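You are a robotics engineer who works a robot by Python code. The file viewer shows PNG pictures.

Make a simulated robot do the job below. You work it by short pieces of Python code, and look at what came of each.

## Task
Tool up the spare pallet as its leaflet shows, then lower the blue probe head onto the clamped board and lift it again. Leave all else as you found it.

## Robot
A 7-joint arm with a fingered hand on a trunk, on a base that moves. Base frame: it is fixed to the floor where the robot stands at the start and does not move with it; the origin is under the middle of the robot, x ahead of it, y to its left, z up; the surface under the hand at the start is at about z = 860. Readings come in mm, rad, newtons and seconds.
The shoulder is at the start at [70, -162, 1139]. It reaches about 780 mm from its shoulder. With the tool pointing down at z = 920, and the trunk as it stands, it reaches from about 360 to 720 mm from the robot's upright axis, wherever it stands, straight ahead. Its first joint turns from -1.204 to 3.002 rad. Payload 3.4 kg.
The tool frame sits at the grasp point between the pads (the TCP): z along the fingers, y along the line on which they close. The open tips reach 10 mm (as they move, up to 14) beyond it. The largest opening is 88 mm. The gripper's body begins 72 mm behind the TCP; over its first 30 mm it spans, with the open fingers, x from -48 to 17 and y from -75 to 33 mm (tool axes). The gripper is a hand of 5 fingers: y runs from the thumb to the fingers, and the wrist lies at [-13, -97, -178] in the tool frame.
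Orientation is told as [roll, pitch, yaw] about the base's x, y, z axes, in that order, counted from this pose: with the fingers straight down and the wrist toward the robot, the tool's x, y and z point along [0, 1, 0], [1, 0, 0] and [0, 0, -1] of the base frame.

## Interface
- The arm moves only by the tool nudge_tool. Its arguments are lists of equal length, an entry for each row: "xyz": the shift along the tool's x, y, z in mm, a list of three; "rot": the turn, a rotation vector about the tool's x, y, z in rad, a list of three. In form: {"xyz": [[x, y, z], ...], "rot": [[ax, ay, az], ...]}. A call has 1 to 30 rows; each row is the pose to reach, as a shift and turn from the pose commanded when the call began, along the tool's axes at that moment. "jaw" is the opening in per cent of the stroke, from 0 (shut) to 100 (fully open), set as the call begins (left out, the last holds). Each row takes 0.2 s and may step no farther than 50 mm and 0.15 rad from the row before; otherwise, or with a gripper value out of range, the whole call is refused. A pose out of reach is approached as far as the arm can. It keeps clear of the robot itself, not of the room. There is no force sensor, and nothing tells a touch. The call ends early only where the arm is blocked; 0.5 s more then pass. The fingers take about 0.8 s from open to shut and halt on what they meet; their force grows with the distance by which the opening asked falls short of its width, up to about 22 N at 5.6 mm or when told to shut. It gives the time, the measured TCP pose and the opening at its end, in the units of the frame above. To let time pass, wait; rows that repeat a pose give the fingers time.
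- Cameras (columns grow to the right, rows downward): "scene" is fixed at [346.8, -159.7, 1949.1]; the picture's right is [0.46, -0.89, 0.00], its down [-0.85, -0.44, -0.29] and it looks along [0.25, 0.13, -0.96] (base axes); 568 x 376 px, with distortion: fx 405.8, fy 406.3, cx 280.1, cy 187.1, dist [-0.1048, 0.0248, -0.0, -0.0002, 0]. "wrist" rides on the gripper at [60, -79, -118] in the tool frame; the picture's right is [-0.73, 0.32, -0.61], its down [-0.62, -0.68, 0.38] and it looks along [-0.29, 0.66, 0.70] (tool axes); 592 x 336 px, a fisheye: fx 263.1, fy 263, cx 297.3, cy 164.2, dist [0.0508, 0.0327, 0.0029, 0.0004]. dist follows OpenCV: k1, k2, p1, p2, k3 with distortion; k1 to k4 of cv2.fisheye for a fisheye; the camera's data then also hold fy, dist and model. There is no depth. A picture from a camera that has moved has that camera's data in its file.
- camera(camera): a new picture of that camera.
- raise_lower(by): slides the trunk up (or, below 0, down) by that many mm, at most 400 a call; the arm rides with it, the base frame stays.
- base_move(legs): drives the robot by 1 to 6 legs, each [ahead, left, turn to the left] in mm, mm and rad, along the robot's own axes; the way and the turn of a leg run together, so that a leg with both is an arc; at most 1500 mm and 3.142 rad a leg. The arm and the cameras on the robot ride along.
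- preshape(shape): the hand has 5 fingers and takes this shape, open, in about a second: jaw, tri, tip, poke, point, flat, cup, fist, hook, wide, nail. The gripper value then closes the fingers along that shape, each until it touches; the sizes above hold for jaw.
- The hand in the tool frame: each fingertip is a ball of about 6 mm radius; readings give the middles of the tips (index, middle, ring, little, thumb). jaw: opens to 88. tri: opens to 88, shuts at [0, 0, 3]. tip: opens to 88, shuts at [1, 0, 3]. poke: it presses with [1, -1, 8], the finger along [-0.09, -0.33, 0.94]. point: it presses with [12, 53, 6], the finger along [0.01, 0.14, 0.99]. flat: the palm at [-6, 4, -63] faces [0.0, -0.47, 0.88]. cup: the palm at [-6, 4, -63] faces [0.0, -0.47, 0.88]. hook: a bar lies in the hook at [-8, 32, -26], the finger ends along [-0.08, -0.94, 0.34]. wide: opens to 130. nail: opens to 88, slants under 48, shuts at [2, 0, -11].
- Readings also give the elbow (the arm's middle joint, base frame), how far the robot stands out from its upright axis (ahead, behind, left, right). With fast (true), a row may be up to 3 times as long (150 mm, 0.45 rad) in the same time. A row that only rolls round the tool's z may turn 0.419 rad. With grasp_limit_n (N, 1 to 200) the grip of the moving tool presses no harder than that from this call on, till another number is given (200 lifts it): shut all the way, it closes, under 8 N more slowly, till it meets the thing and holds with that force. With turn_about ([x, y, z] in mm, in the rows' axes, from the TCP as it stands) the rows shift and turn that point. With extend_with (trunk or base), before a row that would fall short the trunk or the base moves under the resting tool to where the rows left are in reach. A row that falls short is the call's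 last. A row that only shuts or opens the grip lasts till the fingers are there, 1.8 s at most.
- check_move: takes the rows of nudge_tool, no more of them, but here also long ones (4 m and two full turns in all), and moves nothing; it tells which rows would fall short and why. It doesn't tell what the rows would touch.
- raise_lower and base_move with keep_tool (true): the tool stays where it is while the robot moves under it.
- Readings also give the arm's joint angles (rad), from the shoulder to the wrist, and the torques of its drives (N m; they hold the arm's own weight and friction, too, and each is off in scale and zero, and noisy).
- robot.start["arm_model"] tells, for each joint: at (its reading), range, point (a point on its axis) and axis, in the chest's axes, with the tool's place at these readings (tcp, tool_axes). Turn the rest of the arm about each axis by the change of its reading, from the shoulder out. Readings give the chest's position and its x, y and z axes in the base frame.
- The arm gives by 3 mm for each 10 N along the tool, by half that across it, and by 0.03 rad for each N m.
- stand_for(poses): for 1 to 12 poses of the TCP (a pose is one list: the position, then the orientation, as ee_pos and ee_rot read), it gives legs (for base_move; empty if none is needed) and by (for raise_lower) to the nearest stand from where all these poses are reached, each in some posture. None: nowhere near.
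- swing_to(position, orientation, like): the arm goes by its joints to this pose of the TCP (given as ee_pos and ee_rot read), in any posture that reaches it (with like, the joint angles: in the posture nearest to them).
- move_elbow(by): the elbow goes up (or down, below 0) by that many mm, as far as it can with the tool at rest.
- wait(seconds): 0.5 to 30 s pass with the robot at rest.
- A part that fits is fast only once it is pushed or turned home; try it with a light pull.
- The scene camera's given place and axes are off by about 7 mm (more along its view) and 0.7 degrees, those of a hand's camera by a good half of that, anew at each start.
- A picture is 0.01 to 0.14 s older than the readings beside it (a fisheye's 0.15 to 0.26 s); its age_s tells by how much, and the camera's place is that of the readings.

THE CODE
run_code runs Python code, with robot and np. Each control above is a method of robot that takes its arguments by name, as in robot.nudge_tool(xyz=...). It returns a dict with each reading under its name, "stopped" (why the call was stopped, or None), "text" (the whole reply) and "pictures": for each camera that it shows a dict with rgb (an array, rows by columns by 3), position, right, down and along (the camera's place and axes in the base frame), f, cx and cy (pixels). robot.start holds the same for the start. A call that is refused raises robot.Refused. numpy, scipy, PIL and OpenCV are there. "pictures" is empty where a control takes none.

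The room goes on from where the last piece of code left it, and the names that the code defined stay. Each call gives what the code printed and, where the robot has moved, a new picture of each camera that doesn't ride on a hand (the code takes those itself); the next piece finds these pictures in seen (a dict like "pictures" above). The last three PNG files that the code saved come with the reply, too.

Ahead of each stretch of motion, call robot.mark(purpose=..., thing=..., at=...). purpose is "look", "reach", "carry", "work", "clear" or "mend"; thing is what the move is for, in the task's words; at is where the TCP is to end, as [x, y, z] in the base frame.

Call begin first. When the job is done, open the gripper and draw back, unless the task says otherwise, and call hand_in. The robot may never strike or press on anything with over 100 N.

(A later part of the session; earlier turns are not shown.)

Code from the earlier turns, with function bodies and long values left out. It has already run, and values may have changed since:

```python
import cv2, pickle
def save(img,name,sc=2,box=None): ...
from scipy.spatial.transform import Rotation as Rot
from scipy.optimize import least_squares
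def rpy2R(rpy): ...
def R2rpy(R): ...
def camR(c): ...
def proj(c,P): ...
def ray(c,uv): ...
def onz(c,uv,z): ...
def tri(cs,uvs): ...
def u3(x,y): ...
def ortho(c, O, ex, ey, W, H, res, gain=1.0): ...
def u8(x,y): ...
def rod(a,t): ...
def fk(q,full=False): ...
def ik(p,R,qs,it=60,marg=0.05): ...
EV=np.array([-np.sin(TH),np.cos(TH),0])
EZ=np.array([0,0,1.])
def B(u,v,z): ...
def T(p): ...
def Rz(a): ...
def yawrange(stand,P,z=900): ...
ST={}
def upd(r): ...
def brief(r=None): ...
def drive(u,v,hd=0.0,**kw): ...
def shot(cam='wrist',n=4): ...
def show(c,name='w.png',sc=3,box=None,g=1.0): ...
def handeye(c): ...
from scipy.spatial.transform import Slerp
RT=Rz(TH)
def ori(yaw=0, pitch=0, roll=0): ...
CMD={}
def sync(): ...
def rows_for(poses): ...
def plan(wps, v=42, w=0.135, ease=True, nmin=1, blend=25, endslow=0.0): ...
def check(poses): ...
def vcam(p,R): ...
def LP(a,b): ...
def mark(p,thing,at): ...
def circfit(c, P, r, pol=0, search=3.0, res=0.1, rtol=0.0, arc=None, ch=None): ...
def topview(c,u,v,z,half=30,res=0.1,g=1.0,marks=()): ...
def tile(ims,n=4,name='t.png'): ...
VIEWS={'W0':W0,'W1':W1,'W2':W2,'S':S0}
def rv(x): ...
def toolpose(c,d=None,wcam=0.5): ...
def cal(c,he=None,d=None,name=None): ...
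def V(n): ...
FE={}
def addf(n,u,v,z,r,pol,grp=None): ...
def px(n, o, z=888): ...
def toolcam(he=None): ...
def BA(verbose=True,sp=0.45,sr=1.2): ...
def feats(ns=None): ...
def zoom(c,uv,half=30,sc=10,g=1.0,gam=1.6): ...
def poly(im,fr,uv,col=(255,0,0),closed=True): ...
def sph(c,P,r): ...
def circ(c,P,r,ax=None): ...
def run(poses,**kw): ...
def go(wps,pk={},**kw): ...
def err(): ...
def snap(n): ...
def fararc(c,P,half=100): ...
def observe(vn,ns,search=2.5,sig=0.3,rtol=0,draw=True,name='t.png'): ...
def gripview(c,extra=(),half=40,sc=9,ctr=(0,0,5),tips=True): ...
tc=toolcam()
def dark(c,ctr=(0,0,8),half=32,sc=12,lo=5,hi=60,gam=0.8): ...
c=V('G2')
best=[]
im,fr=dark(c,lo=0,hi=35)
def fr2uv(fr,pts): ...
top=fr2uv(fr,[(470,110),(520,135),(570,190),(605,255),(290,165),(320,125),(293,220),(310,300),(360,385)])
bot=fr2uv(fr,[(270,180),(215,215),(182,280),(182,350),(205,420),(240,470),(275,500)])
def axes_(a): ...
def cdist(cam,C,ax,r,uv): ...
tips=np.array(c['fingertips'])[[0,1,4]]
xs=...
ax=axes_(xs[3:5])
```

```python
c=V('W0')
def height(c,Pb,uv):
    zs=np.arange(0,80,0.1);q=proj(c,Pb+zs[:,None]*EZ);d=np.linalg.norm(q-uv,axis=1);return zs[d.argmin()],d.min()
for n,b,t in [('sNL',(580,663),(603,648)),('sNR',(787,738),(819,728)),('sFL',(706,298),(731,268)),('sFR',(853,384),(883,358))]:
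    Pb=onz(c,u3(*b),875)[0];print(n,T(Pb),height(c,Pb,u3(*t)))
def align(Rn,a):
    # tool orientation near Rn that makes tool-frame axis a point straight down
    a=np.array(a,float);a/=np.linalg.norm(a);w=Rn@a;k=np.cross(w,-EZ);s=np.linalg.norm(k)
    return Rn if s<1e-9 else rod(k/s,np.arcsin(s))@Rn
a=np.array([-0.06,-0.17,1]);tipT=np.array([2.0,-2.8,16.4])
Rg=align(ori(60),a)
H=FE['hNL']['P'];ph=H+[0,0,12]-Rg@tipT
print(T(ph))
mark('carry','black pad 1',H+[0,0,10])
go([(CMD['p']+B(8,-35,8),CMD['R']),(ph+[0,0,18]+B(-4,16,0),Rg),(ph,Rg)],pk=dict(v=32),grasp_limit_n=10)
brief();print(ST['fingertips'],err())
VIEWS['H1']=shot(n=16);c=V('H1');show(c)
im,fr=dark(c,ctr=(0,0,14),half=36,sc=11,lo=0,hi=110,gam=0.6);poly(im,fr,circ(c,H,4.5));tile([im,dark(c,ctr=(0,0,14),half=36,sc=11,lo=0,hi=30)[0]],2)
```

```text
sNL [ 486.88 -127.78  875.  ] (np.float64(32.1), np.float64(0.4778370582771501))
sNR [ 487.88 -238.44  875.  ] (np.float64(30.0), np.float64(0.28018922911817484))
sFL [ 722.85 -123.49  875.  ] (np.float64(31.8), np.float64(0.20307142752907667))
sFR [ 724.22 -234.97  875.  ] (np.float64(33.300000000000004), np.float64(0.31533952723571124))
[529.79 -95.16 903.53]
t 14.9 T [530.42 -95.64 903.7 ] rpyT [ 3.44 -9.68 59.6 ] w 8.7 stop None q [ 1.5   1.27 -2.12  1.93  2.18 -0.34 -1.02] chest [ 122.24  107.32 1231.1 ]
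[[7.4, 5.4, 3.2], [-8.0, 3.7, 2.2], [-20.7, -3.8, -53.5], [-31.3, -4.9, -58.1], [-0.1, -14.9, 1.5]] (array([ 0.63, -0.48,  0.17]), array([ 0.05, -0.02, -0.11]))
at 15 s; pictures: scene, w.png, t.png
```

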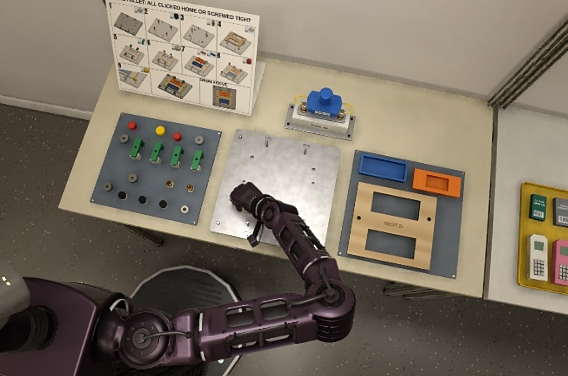

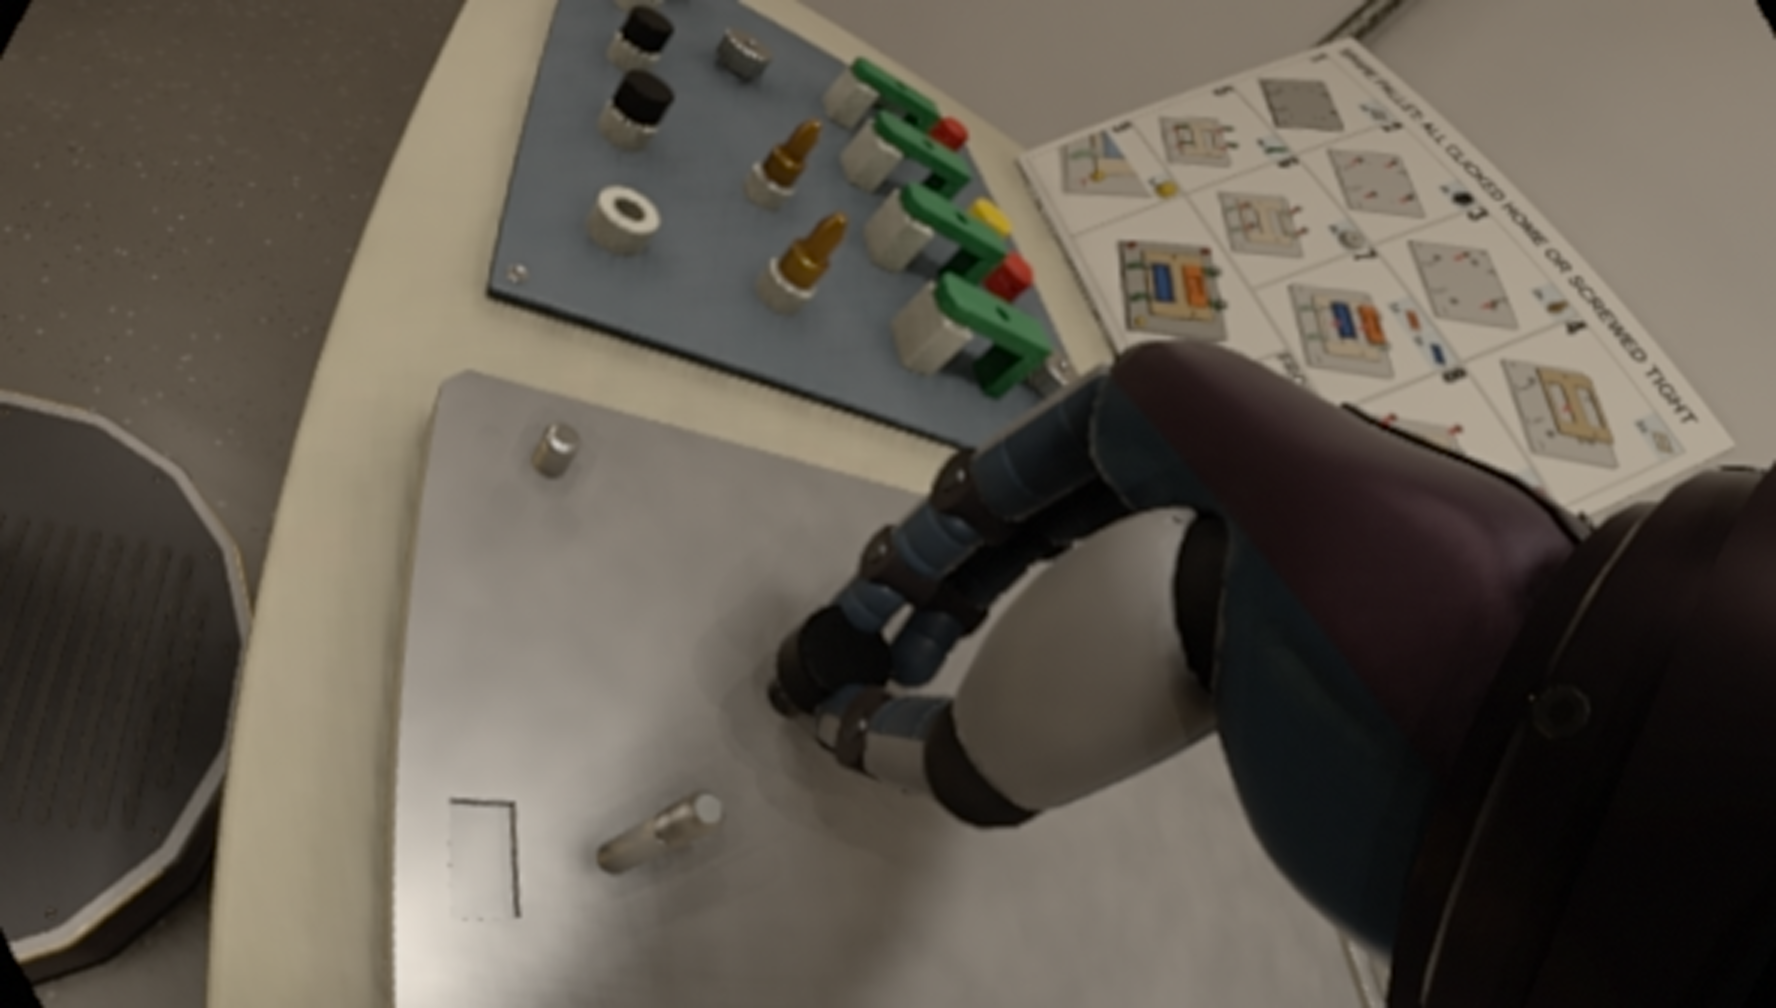

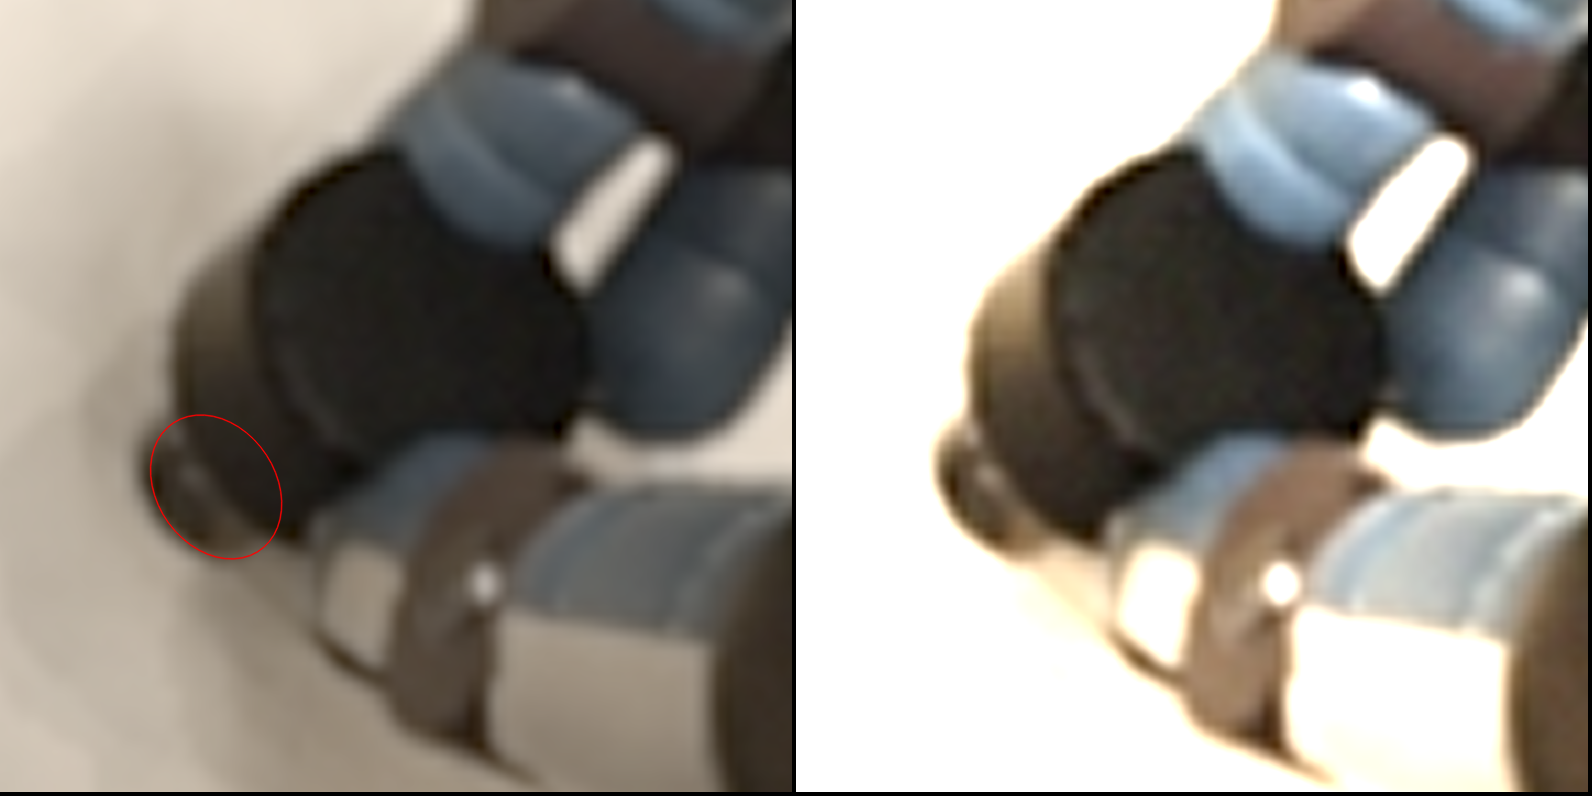

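```python
ims=observe('H1',['b2','b3','s3','g4','g3'],sig=0.3)
FE['s3']['r']=3.1
BA(2);feats(['hNL','b3'])
c=V('H1');tc=toolcam();H=FE['hNL']['P']
top=fr2uv(fr,[(390,148),(340,160),(295,193),(262,243),(255,300),(275,370),(310,425),(350,460),(587,330),(582,400)])
bot=fr2uv(fr,[(215,255),(185,295),(173,345),(185,410),(215,475),(260,520),(295,540)])
tips=np.array(c['fingertips'])[[0,1,4]]
def cyl_dist(P,C,az,r,h):
    d=P-C;a=d@az;rad=np.linalg.norm(d-np.outer(a,az),axis=1)
    dx=rad-r;dz=np.maximum(-a,a-h)
    return np.where((dx>0)&(dz>0),np.hypot(dx,dz),np.maximum(dx,dz))
for h,ws in ((9.5,1.0),(10,1.0),(10,100)):
    def res(x):
        ax=axes_(x[3:5])
        return np.r_[cdist(tc,x[:3],ax,9.9,top)/0.3,cdist(tc,x[:3]+h*ax[2],ax,9.9,bot)/0.3,(cyl_dist(tips,x[:3],ax[2],9.9,h)-4.3)/ws]
    r=least_squares(res,[2,1,3,0,-0.2],x_scale=[1,1,1,.05,.05]);x=r.x;ax=axes_(x[3:5])
    tipW=c['tp']+c['tR']@(x[:3]+(h+9)*ax[2])
    print(h,x[:3],np.degrees(x[3:]),round(r.cost,1),r.fun[-3:]*ws,'tip-hole',T(tipW-H),'axis',T(c['tR']@ax[2]))
    if ws==1: xs=x
im,fr=dark(c,ctr=(0,0,14),half=36,sc=11,lo=0,hi=110,gam=0.6)
ax=axes_(xs[3:5]);poly(im,fr,circ(tc,xs[:3],9.9,ax[:2]));poly(im,fr,circ(tc,xs[:3]+10*ax[2],9.9,ax[:2]));poly(im,fr,circ(tc,xs[:3]+19*ax[2],4,ax[:2]),(0,255,0));poly(im,fr,circ(c,H,4.5),(0,0,255))
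for t in tips: poly(im,fr,sph(tc,t,5),(255,255,0))
tile([im],1)
```

```text
H1 b2 d [0.   0.67] r 9.9 s 1.47
H1 b3 d [0.03 1.44] r 9.9 s 1.45
H1 s3 d [-0.26  1.07] r 3.0 s 0.78
H1 g4 d [-0.25  0.4 ] r 3.0 s 1.38
H1 g3 d [-0.18  0.44] r 3.0 s 1.28
he [ 1.11  2.73  1.88 -3.73 -5.55 -2.98] sd [0.52 0.55 0.56 1.6  1.63 2.36] S [ -2.47 -10.32   0.51  -3.56  -6.28   9.71]
{'W0': 0.12, 'W1': 0.13, 'W2': 0.13, 'W3': 0.11, 'H1': 0.08, 'S': 0.17, 'tips': 0.44}
W0 [-0.07  0.03  0.01  0.38  0.26  0.33]
W1 [-0.39 -0.61  0.36 -0.69  0.22  1.2 ]
W2 [ 0.36  0.54 -0.86 -0.6   0.37  0.17]
W3 [-0.04  0.15  0.31  1.52  0.35 -2.25]
H1 [ 0.14 -0.11 -0.02  0.07 -0.24  0.11]
tips [[0.6704718574686126, -0.5948140058893898], [-0.712033532638884, -0.10908318401448014], [0.10744950073092241, 0.619082249126393], [-0.43927813932873505, -0.13636968809205996], [0.1664843127755944, 0.05969104226744548]]
hNL [526.89 -93.56 875.5 ] r 4 sd [0.83 0.68 1.14]
b3 [488.66 113.43 886.  ] r 9.9 sd [0.51 0.47 0.63]
9.5 [ 4.8  -1.25  4.55] [-7.37 -4.98] 7.0 [-2.06 -0.17  0.72] tip-hole [0.12 0.18 5.35] axis [ 0.1   0.04 -0.99]
10 [ 4.51 -0.8   5.13] [-7.66 -3.75] 5.5 [-1.6  -0.36  1.32] tip-hole [0.95 0.83 4.39] axis [ 0.12  0.05 -0.99]
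10 [ 4.6  -0.92  4.92] [-7.65 -3.66] 3.2 [-1.83 -0.35  1.15] tip-hole [0.82 0.76 4.58] axis [ 0.12  0.05 -0.99]
at 15 s; pictures: t.png
```

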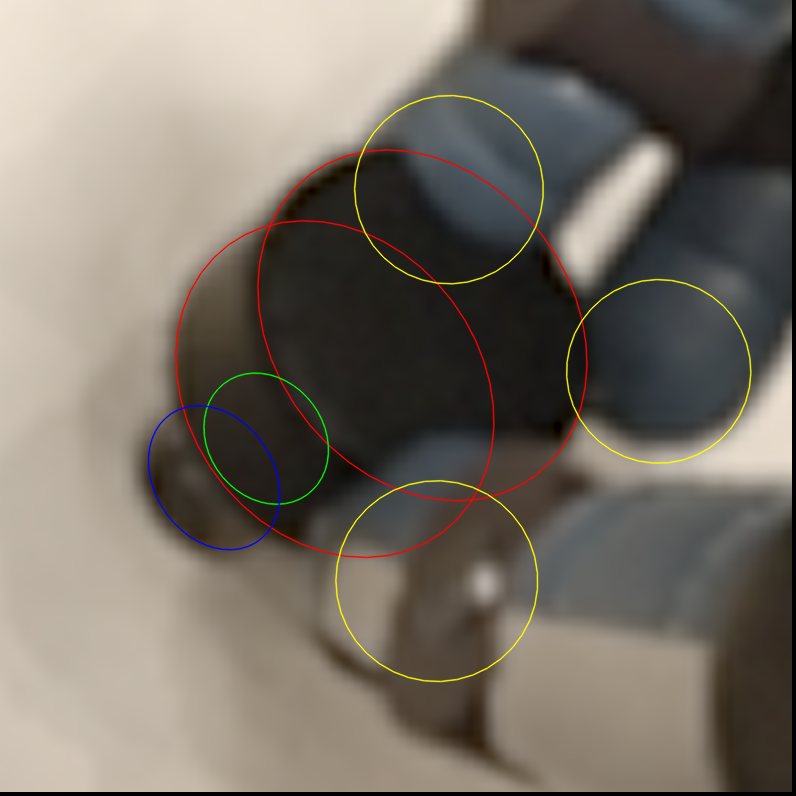

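```python
a0=fararc(c,H,0)[0]+180
P,r_,s=circfit(c,H,4.5,1,2,arc=(a0-65,a0+65));print(T(P-H),s)
Hh=(P+H)/2*0+P
tipT=np.array([4.65,-1.0,4.8])+19.3*axes_(np.radians([-7.5,-4.3]))[2]
aT=axes_(np.radians([-7.0,-5.5]))[2]
Rn=align(c['tR'],aT)@c['tR'].T@CMD['R']
bias=c['tp']-CMD['p'];print(T(bias),T(c['tp']+c['tR']@tipT-Hh))
p1=Hh+[0,0,2.5]-Rn@tipT-bias;p2=Hh+[0,0,-5]-Rn@tipT-bias
print(T(p1-CMD['p']))
run([((CMD['p']+p1)/2+[0,0,0.5],Slerp([0,1],Rot.from_matrix([CMD['R'],Rn]))(0.6).as_matrix()),(p1,Rn),(p1+(p2-p1)*0.25,Rn),(p1+(p2-p1)*0.6,Rn),(p2,Rn)])
brief();print(ST['fingertips'],err(),ST['joint torques'])
VIEWS['H2']=shot(n=8);c=V('H2')
im,fr=dark(c,ctr=(0,0,14),half=36,sc=11,lo=0,hi=110,gam=0.6);im2=im.copy()
for dz in(4,14): poly(im,fr,circ(c,Hh+[0,0,dz],9.9))
poly(im,fr,circ(c,Hh,4.5),(0,0,255));tile([im2,im],2)
```

```text
[-0.76 -0.45  0.  ] 1.757073
[-0.06 -0.98  0.14] [1.37 1.01 4.37]
[ 0.9  -0.29 -2.1 ]
t 16.3 T [530.09 -94.93 894.7 ] rpyT [ 6.88 -5.56 59.14] w 6.0 stop None q [ 1.53  1.21 -2.15  1.87  2.15 -0.4  -0.92] chest [ 122.03  107.69 1231.2 ]
[[8.1, 7.4, 4.2], [-7.0, 2.2, 1.7], [-20.7, -3.8, -53.5], [-31.3, -4.9, -58.1], [-1.0, -13.4, 2.0]] (array([-0.6 ,  0.52,  0.78]), array([-0.01, -0.31, -0.11])) [6.83, 0.83, 2.28, 0.34, -0.18, -0.03, -0.01]
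at 16 s; pictures: scene, t.png
```

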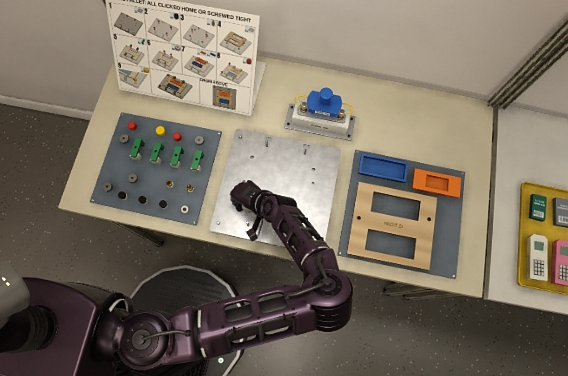

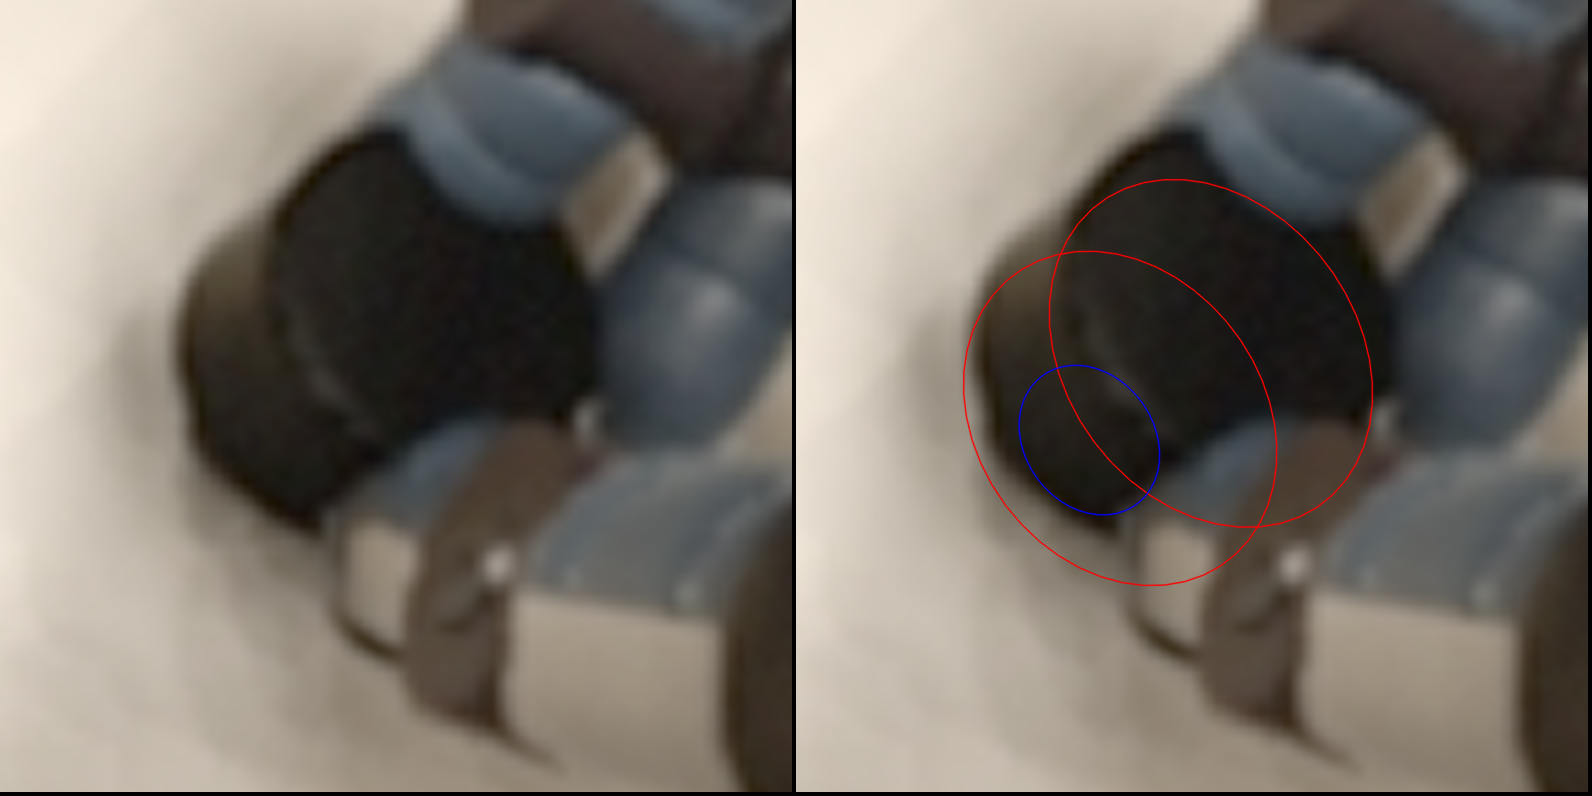

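```python
top=fr2uv(fr,[(390,128),(345,143),(305,178),(275,222),(268,275),(287,345),(320,398),(360,435),(590,280),(600,330),(595,395)])
bot=fr2uv(fr,[(225,228),(192,270),(177,330),(185,400),(215,465),(262,510),(305,532)])
tips=np.array(c['fingertips'])[[0,1,4]]
for h,ws in ((9.5,1.0),(10,1.0),(10,100)):
    def res(x):
        ax=axes_(x[3:5])
        return np.r_[cdist(tc,x[:3],ax,9.9,top)/0.3,cdist(tc,x[:3]+h*ax[2],ax,9.9,bot)/0.3,(cyl_dist(tips,x[:3],ax[2],9.9,h)-4.3)/ws]
    r=least_squares(res,[2,1,3,0,-0.2],x_scale=[1,1,1,.05,.05]);x=r.x;ax=axes_(x[3:5])
    tipW=c['tp']+c['tR']@(x[:3]+(h+9)*ax[2])
    print(h,x[:3],np.degrees(x[3:]),round(r.cost,1),r.fun[-3:]*ws,'tip-hole',T(tipW-Hh),'axis',T(c['tR']@ax[2]))
print(T(c['tp']-CMD['p']))
for k in ['H1','H2']:
    cc=V(k)
    for n in ['b3','b2','s3','g4']:
        f=FE[n];P,r_,s=circfit(cc,f['P'],f['r'],f['pol'],2,arc=fararc(cc,f['P']) if f.get('far') else None);print(k,n,T(P-f['P']))
ims=[]
for k in['H1','H2']:
    t=T(Hh);ims.append(topview(V(k),t[0],t[1],t[2],25,0.07,1.3,[(t[0],t[1],4.5)]))
tile(ims,2)
```

```text
9.5 [ 6.94 -3.46 -1.1 ] [-4.82 -7.35] 16.3 [-2.66  0.76 -2.09] tip-hole [-4.18 -1.11  3.15] axis [-0.05 -0.01 -1.  ]
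10 [ 6.52 -2.74 -0.12] [-5.44 -6.45] 15.5 [-3.48  0.09 -1.6 ] tip-hole [-3.2  -0.42  1.69] axis [-0.03 -0.   -1.  ]
10 [ 6.3  -2.38  0.46] [-5.57 -6.34] 7.7 [-3.86 -0.22 -1.34] tip-hole [-2.81 -0.13  1.12] axis [-0.03 -0.   -1.  ]
[-0.21  0.16  1.63]
H1 b3 [-0.03  0.39  0.  ]
H1 b2 [ 0.   -0.33  0.  ]
H1 s3 [-0.08  0.02  0.  ]
H1 g4 [ 0.03 -0.11  0.  ]
H2 b3 [-0.69  1.18  0.  ]
H2 b2 [-1.51 -4.55  0.  ]
H2 s3 [-0.3   0.25  0.  ]
H2 g4 [-0.84  0.6   0.  ]
at 16 s; pictures: t.png
```

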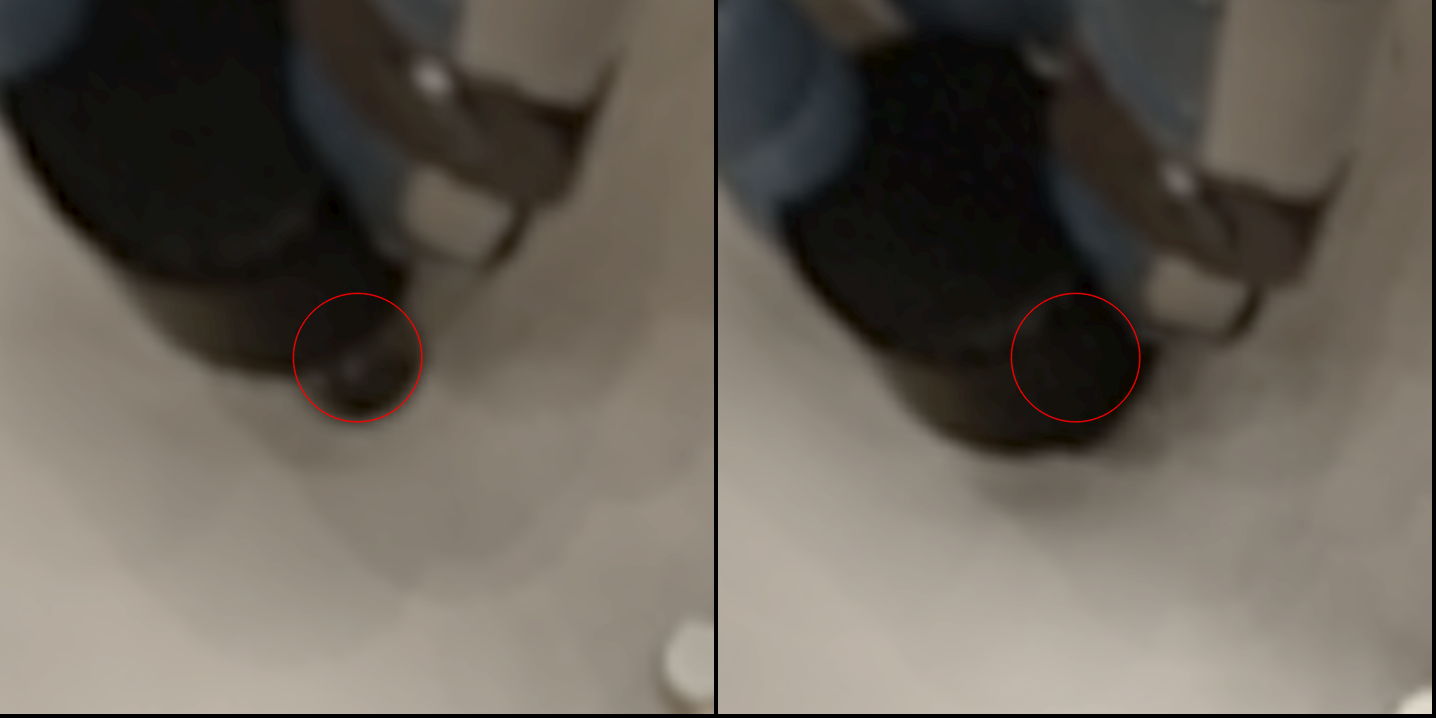

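```python
mark('mend','black pad 1',Hh+[0,0,16])
p=CMD['p'].copy();R=CMD['R'];d=B(2.4,0.1,0)
run([(p+[0,0,3.5],R),(p+d*0.7+[0,0,4.5],R),(p+d+[0,0,3.5],R),(p+d+[0,0,1.5],R),(p+d+[0,0,-0.5],R),(p+d+[0,0,-2],R)])
brief();print(ST['fingertips'],err(),ST['joint torques'])
VIEWS['H3']=shot(n=8);c=V('H3');print(T(c['tp']-CMD['p']))
im,fr=dark(c,ctr=(0,0,14),half=36,sc=11,lo=0,hi=110,gam=0.6);im2=im.copy()
for dz in(4,14): poly(im,fr,circ(c,Hh+[0,0,dz],9.9))
poly(im,fr,circ(c,Hh,4.5),(0,0,255));tile([im2,im],2)
```

```text
t 17.8 T [534.53 -94.98 893.2 ] rpyT [ 6.99 -5.56 59.14] w 4.0 stop None q [ 1.51  1.2  -2.14  1.86  2.16 -0.41 -0.93] chest [ 122.44  107.68 1231.1 ]
[[7.6, 6.3, 4.6], [-6.6, -0.9, 1.5], [-20.5, -3.1, -55.0], [-31.2, -4.0, -58.7], [-0.2, -12.8, 2.5]] (array([1.44, 0.37, 1.28]), array([ 0.05, -0.21, -0.1 ])) [7.66, 0.46, 3.73, -0.07, 0.09, 0.15, -0.04]
[ 0.99 -0.1   1.21]
at 18 s; pictures: scene, t.png
```

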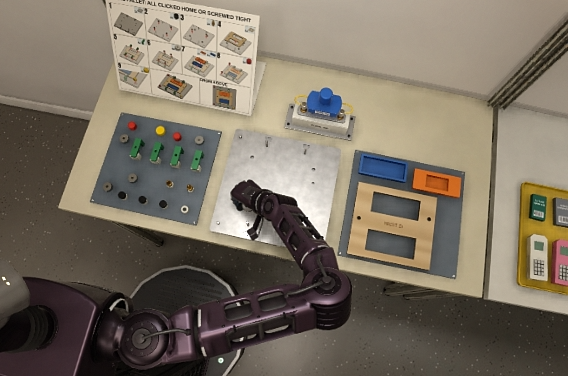

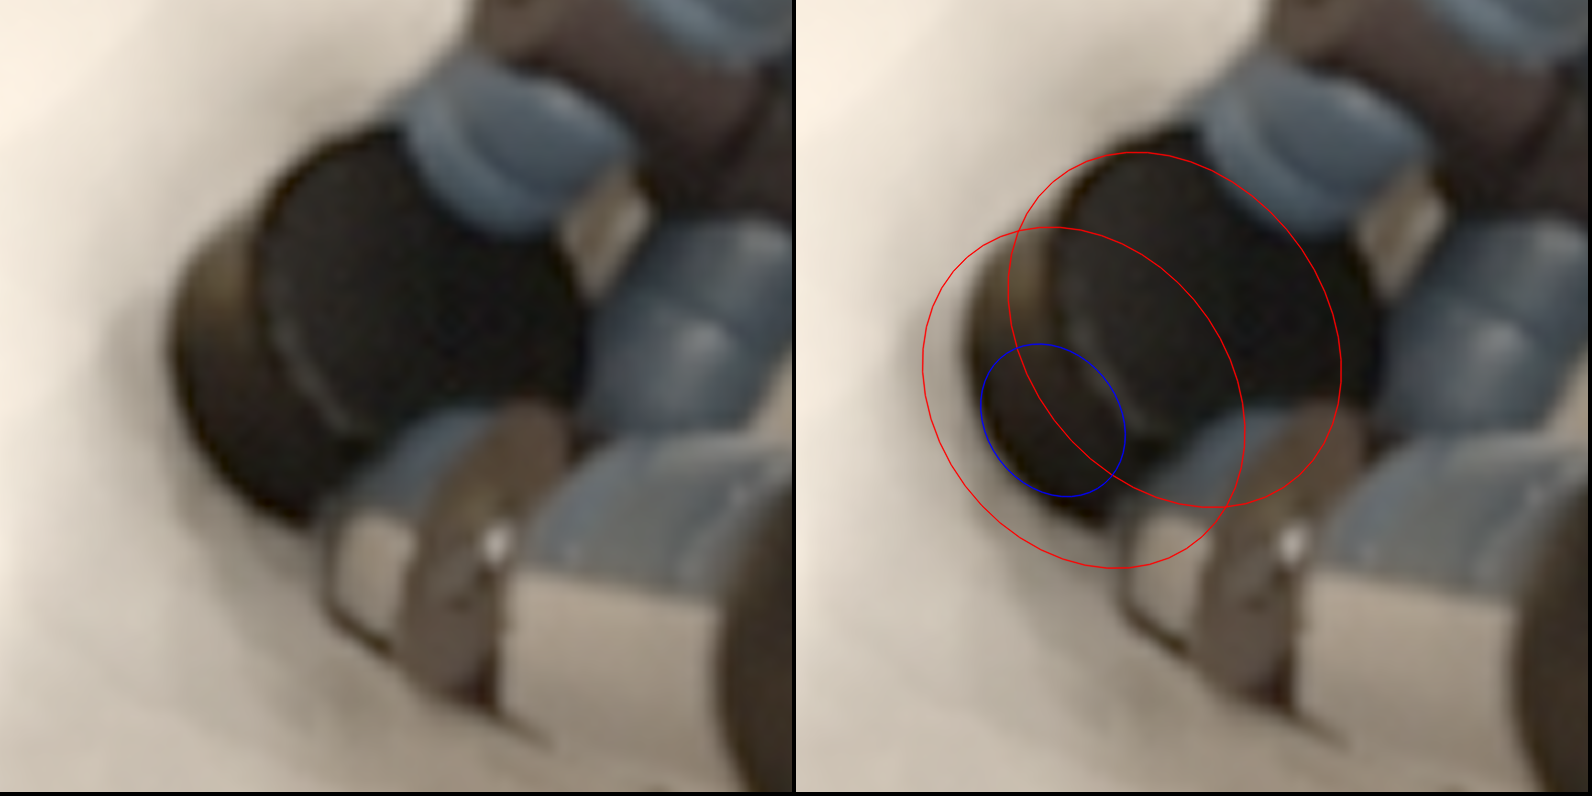

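```python
def edgepts(c,uv0,uv1,n=21):
    pass
PTS={'H1':([(390,148),(340,160),(295,193),(262,243),(255,300),(275,370),(310,425),(350,460),(587,330),(582,400)],[(215,255),(185,295),(173,345),(185,410),(215,475),(260,520),(295,540)]),
'H2':([(390,128),(345,143),(305,178),(275,222),(268,275),(287,345),(320,398),(360,435),(590,280),(600,330),(595,395)],[(225,228),(192,270),(177,330),(185,400),(215,465),(262,510),(305,532)]),
'H3':([(385,123),(335,135),(290,165),(260,210),(252,265),(270,335),(300,390),(345,432),(572,265),(586,330),(582,395)],[(215,232),(182,272),(168,335),(180,400),(210,460),(258,510),(305,532)])}
for k,(tp_,bt_) in PTS.items():
    cc=V(k);top=fr2uv(fr,tp_);bot=fr2uv(fr,bt_)
    print(k,T(cc['tp']),cc['fingertips'][0],cc['fingertips'][1],cc['fingertips'][4])
    for zt in (889,892,895,898,901):
        def res(x):
            az=np.array([x[2],x[3],-1.]);az=RT@az/np.linalg.norm(az);ax=np.cross(az,EV);ax/=np.linalg.norm(ax);ax=(ax,np.cross(az,ax))
            C=B(x[0],x[1],zt)
            return np.r_[cdist(cc,C,ax,9.9,top)/0.3,cdist(cc,C+9.7*az,ax,9.9,bot)/0.3]
        r=least_squares(res,[T(Hh)[0],T(Hh)[1],0,0],x_scale=[1,1,.05,.05]);x=r.x
        az=np.array([x[2],x[3],-1.]);az=RT@az/np.linalg.norm(az);C=B(x[0],x[1],zt)
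        tw=cc['tp']+np.array(cc['fingertips'])[[0,1,4]]@cc['tR'].T
        print('  ',zt,'top-hole',x[:2]-T(Hh)[:2],'tilt',np.degrees(x[2:]),'cost',round(r.cost,1),'tipdist',cyl_dist(tw,C,az,9.9,9.7),'at surf',T(C+az*(zt-875.5)/-az[2]-Hh)[:2])
im,fr2=dark(V('H3'),ctr=(0,0,0),half=80,sc=6,lo=0,hi=130,gam=0.7);tile([im],1)
```

```text
H1 [529.73 -96.14 903.66] [7.4, 5.4, 3.2] [-8.0, 3.7, 2.2] [-0.1, -14.9, 1.5]
   889 top-hole [6.4  5.13] tilt [7.13 3.2 ] cost 118.8 tipdist [13.43 12.24 16.98] at surf [8.08 5.89]
   892 top-hole [4.22 3.65] tilt [7.   2.68] cost 64.9 tipdist [10.13  8.94 13.18] at surf [6.24 4.42]
   895 top-hole [2.07 2.15] tilt [6.67 2.76] cost 26.7 tipdist [6.81 6.   9.57] at surf [4.34 3.09]
   898 top-hole [-0.09  0.63] tilt [6.38 2.66] cost 6.3 tipdist [3.53 4.1  6.24] at surf [2.42 1.68]
   901 top-hole [-2.23 -0.87] tilt [6.2  2.54] cost 6.4 tipdist [0.26 4.86 3.96] at surf [0.53 0.26]
H2 [530.48 -95.29 895.55] [8.1, 7.4, 4.2] [-7.0, 2.2, 1.7] [-1.0, -13.4, 2.0]
   889 top-hole [1.57 2.78] tilt [-0.59  0.26] cost 76.8 tipdist [4.03 4.56 6.96] at surf [1.44 2.84]
   892 top-hole [-0.22  1.44] tilt [-1.2   0.14] cost 33.8 tipdist [1.07 2.81 4.57] at surf [-0.56  1.48]
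   895 top-hole [-2.01  0.1 ] tilt [-1.81 -0.25] cost 11.5 tipdist [0.15 3.82 3.14] at surf [-2.63  0.02]
   898 top-hole [-3.79 -1.28] tilt [-2.63 -0.32] cost 12.8 tipdist [2.15 5.53 1.97] at surf [-4.82 -1.4 ]
   901 top-hole [-5.58 -2.63] tilt [-3.47 -0.75] cost 40.3 tipdist [4.35 7.5  1.2 ] at surf [-7.13 -2.97]
H3 [534.08 -95.45 893.13] [7.6, 6.3, 4.6] [-6.6, -0.9, 1.5] [-0.2, -12.8, 2.5]
   889 top-hole [2.96 1.89] tilt [ 0.71 -0.94] cost 18.5 tipdist [1.2  2.95 4.19] at surf [3.13 1.67]
   892 top-hole [1.17 0.56] tilt [ 0.12 -1.54] cost 2.7 tipdist [-1.38  3.33  2.7 ] at surf [1.21 0.11]
   895 top-hole [-0.6  -0.78] tilt [-0.45 -2.17] cost 11.5 tipdist [0.72 4.47 1.41] at surf [-0.75 -1.52]
   898 top-hole [-2.36 -2.15] tilt [-1.28 -2.47] cost 47.9 tipdist [2.99 5.93 0.48] at surf [-2.86 -3.12]
   901 top-hole [-4.15 -3.51] tilt [-2.18 -3.5 ] cost 115.2 tipdist [5.5  7.73 2.18] at surf [-5.12 -5.07]
at 18 s; pictures: t.png
```

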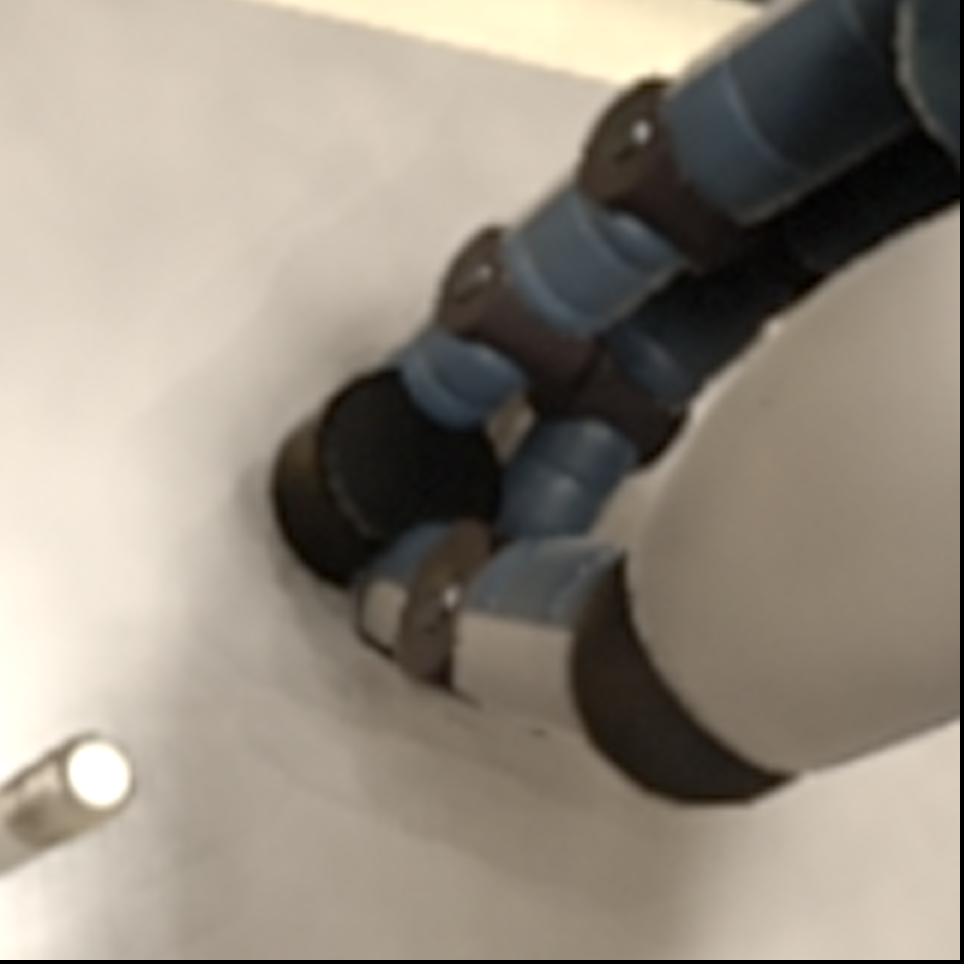

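```python
mark('work','black pad 1',Hh+[0,0,9])
p=CMD['p'].copy();R=CMD['R'];d=B(-0.8,0,-6)
run([(p+d*0.25,R),(p+d*0.6,R),(p+d,R)])
def padlook(vn,H,dzs=(0,9.7),r=9.9,n=8):
    VIEWS[vn]=shot(n=n);c=V(vn);brief();print([ST['fingertips'][i] for i in(0,1,4)],'tp-cmd',T(c['tp']-CMD['p']),ST['joint torques'])
    im,fr=dark(c,ctr=(0,0,14),half=36,sc=11,lo=0,hi=110,gam=0.6);im2=im.copy()
    for dz in dzs: poly(im,fr,circ(c,H+[0,0,dz],r))
    tile([im2,im],2);return c
c=padlook('H4',Hh)
```

```text
t 18.9 T [532.93 -95.17 887.2 ] rpyT [ 6.88 -5.56 59.14] w 4.4 stop None q [ 1.49  1.2  -2.13  1.85  2.17 -0.4  -0.95] chest [ 123.1   106.67 1232.5 ]
[[9.7, 7.7, 3.2], [-8.5, -1.1, -0.3], [-1.5, -11.1, 0.6]] tp-cmd [ 0.43 -0.01  1.39] [6.77, 0.83, 2.6, 0.45, 0.02, -0.28, -0.02]
at 19 s; pictures: scene, t.png
```

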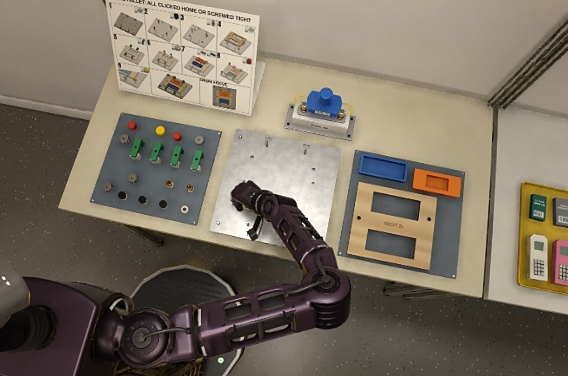

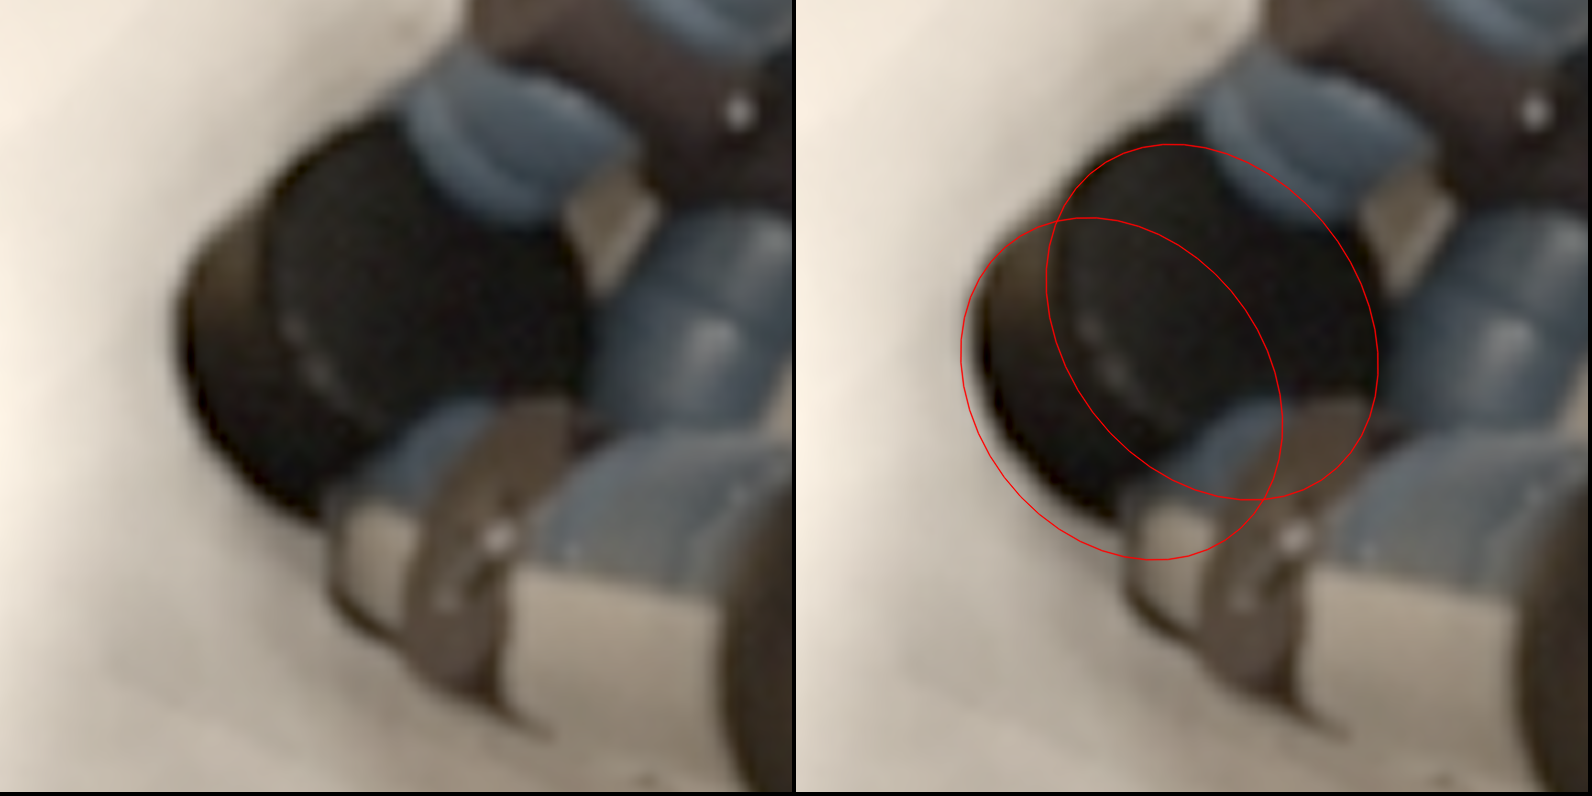

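```python
p=CMD['p'].copy();R=CMD['R'];d=B(0,0,-5)
run([(p+d*0.4,R),(p+d*0.8,R),(p+d,R)])
c=padlook('H5',Hh)
```

```text
t 19.9 T [533.02 -96.75 886.9 ] rpyT [ 6.82 -5.67 59.03] w 3.5 stop None q [ 1.48  1.19 -2.12  1.84  2.18 -0.4  -0.95] chest [ 120.66  108.78 1231.5 ]
[[8.3, 7.1, 3.4], [-8.5, -1.1, -0.3], [-0.7, -9.8, 1.4]] tp-cmd [ 0.42 -0.79  5.74] [3.94, 0.25, -0.63, -0.15, -0.54, -0.49, -0.13]
at 20 s; pictures: scene, t.png
```

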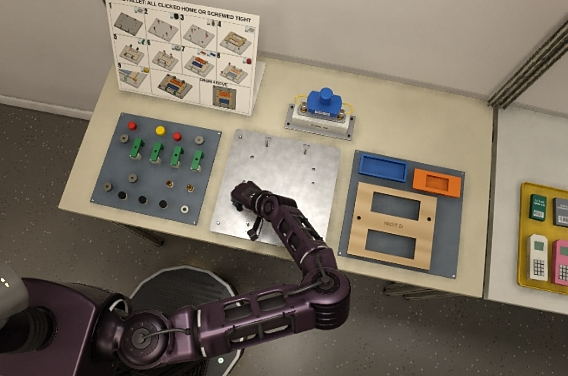

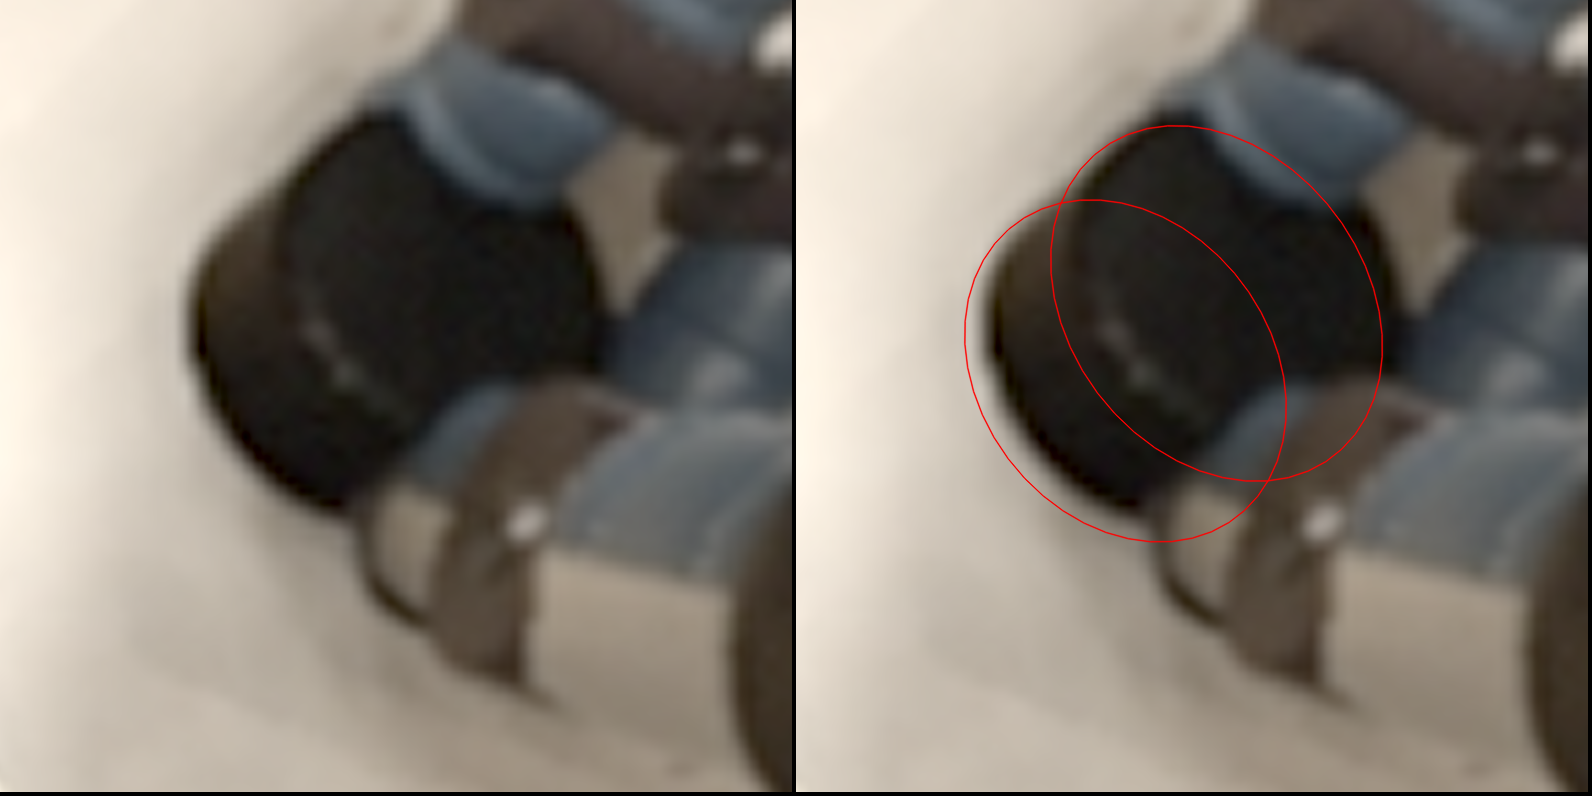

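```python
p=CMD['p'].copy();R=CMD['R'];d=B(0,0,-4)
run([(p+d*0.5,R),(p+d,R)])
c=padlook('H6',Hh)
```

```text
t 20.8 T [532.83 -96.29 885.5 ] rpyT [ 6.82 -5.56 59.03] w 4.7 stop None q [ 1.47  1.19 -2.12  1.84  2.17 -0.4  -0.95] chest [ 120.84  106.35 1232.1 ]
[[7.1, 7.7, 5.0], [-8.5, -1.1, -0.3], [-0.7, -9.8, 1.4]] tp-cmd [ 0.05 -1.1   9.16] [1.41, -0.79, -1.33, -0.21, -0.63, -0.19, -0.24]
at 21 s; pictures: scene, t.png
```

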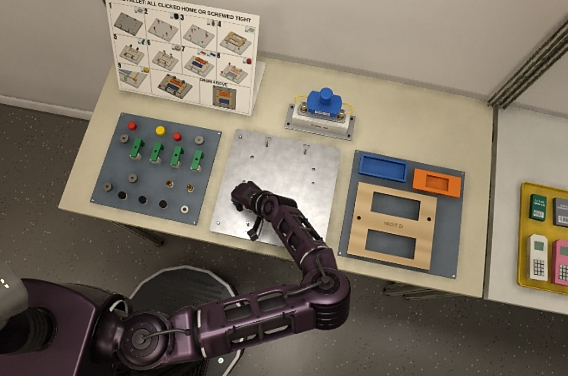

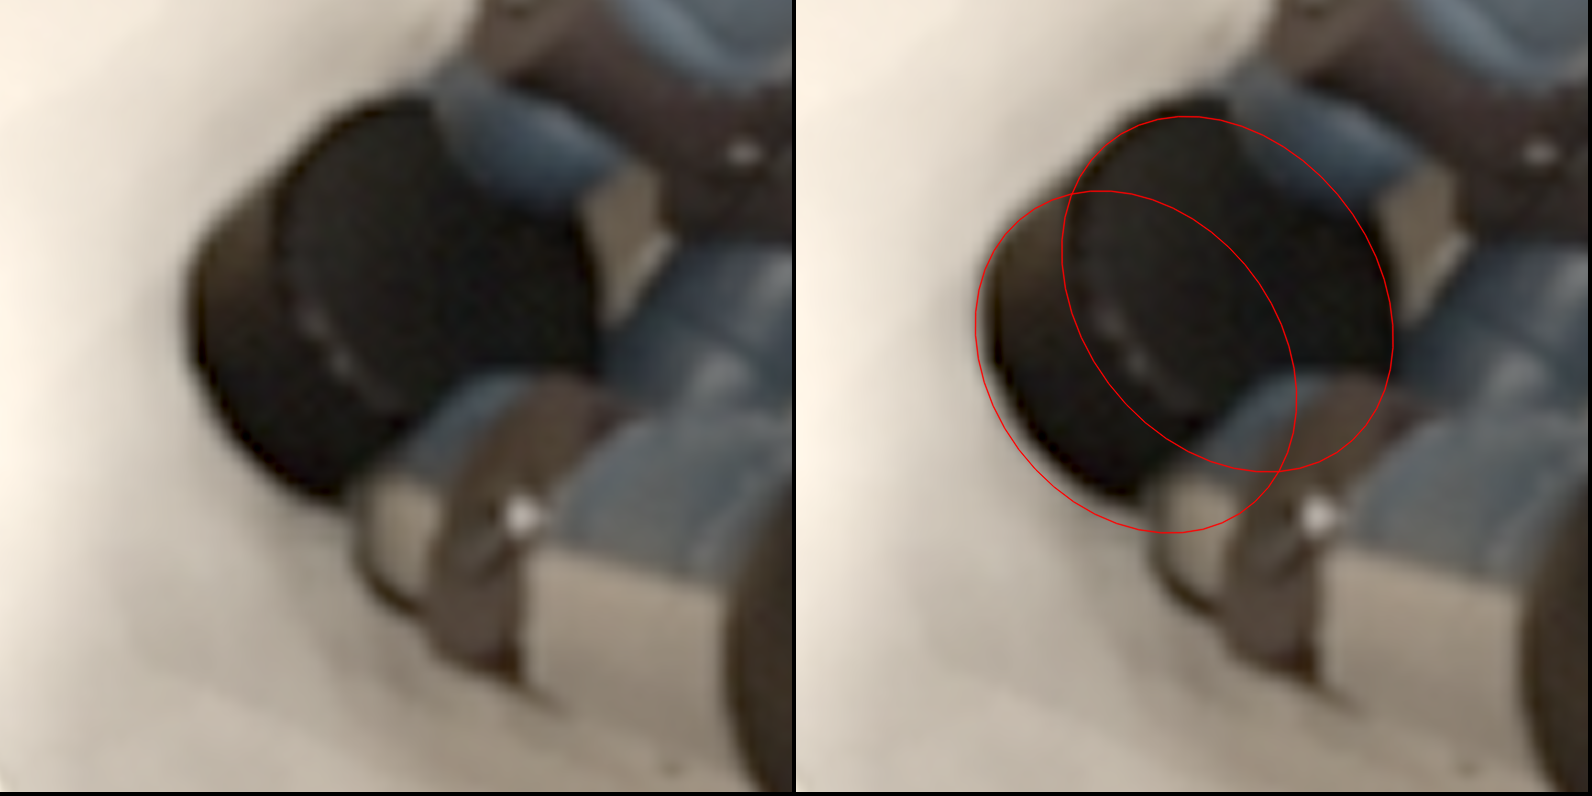

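```python
p=CMD['p'].copy();R=CMD['R'];d=B(0,0,13.5)
run([(p+d*0.4,R),(p+d*0.75,R),(p+d,R)])
c=padlook('H7',Hh)
```

```text
t 21.9 T [532.37 -94.92 890.7 ] rpyT [ 7.05 -5.39 59.08] w 2.5 stop None q [ 1.49  1.2  -2.12  1.86  2.15 -0.41 -0.92] chest [ 122.22  106.08 1232.  ]
[[7.9, 6.7, 4.5], [-7.0, 1.3, 1.8], [-2.1, -11.2, 2.8]] tp-cmd [ 0.55 -0.1   0.92] [8.14, 1.06, 3.66, 0.7, 0.08, 0.18, 0.05]
at 22 s; pictures: scene, t.png
```

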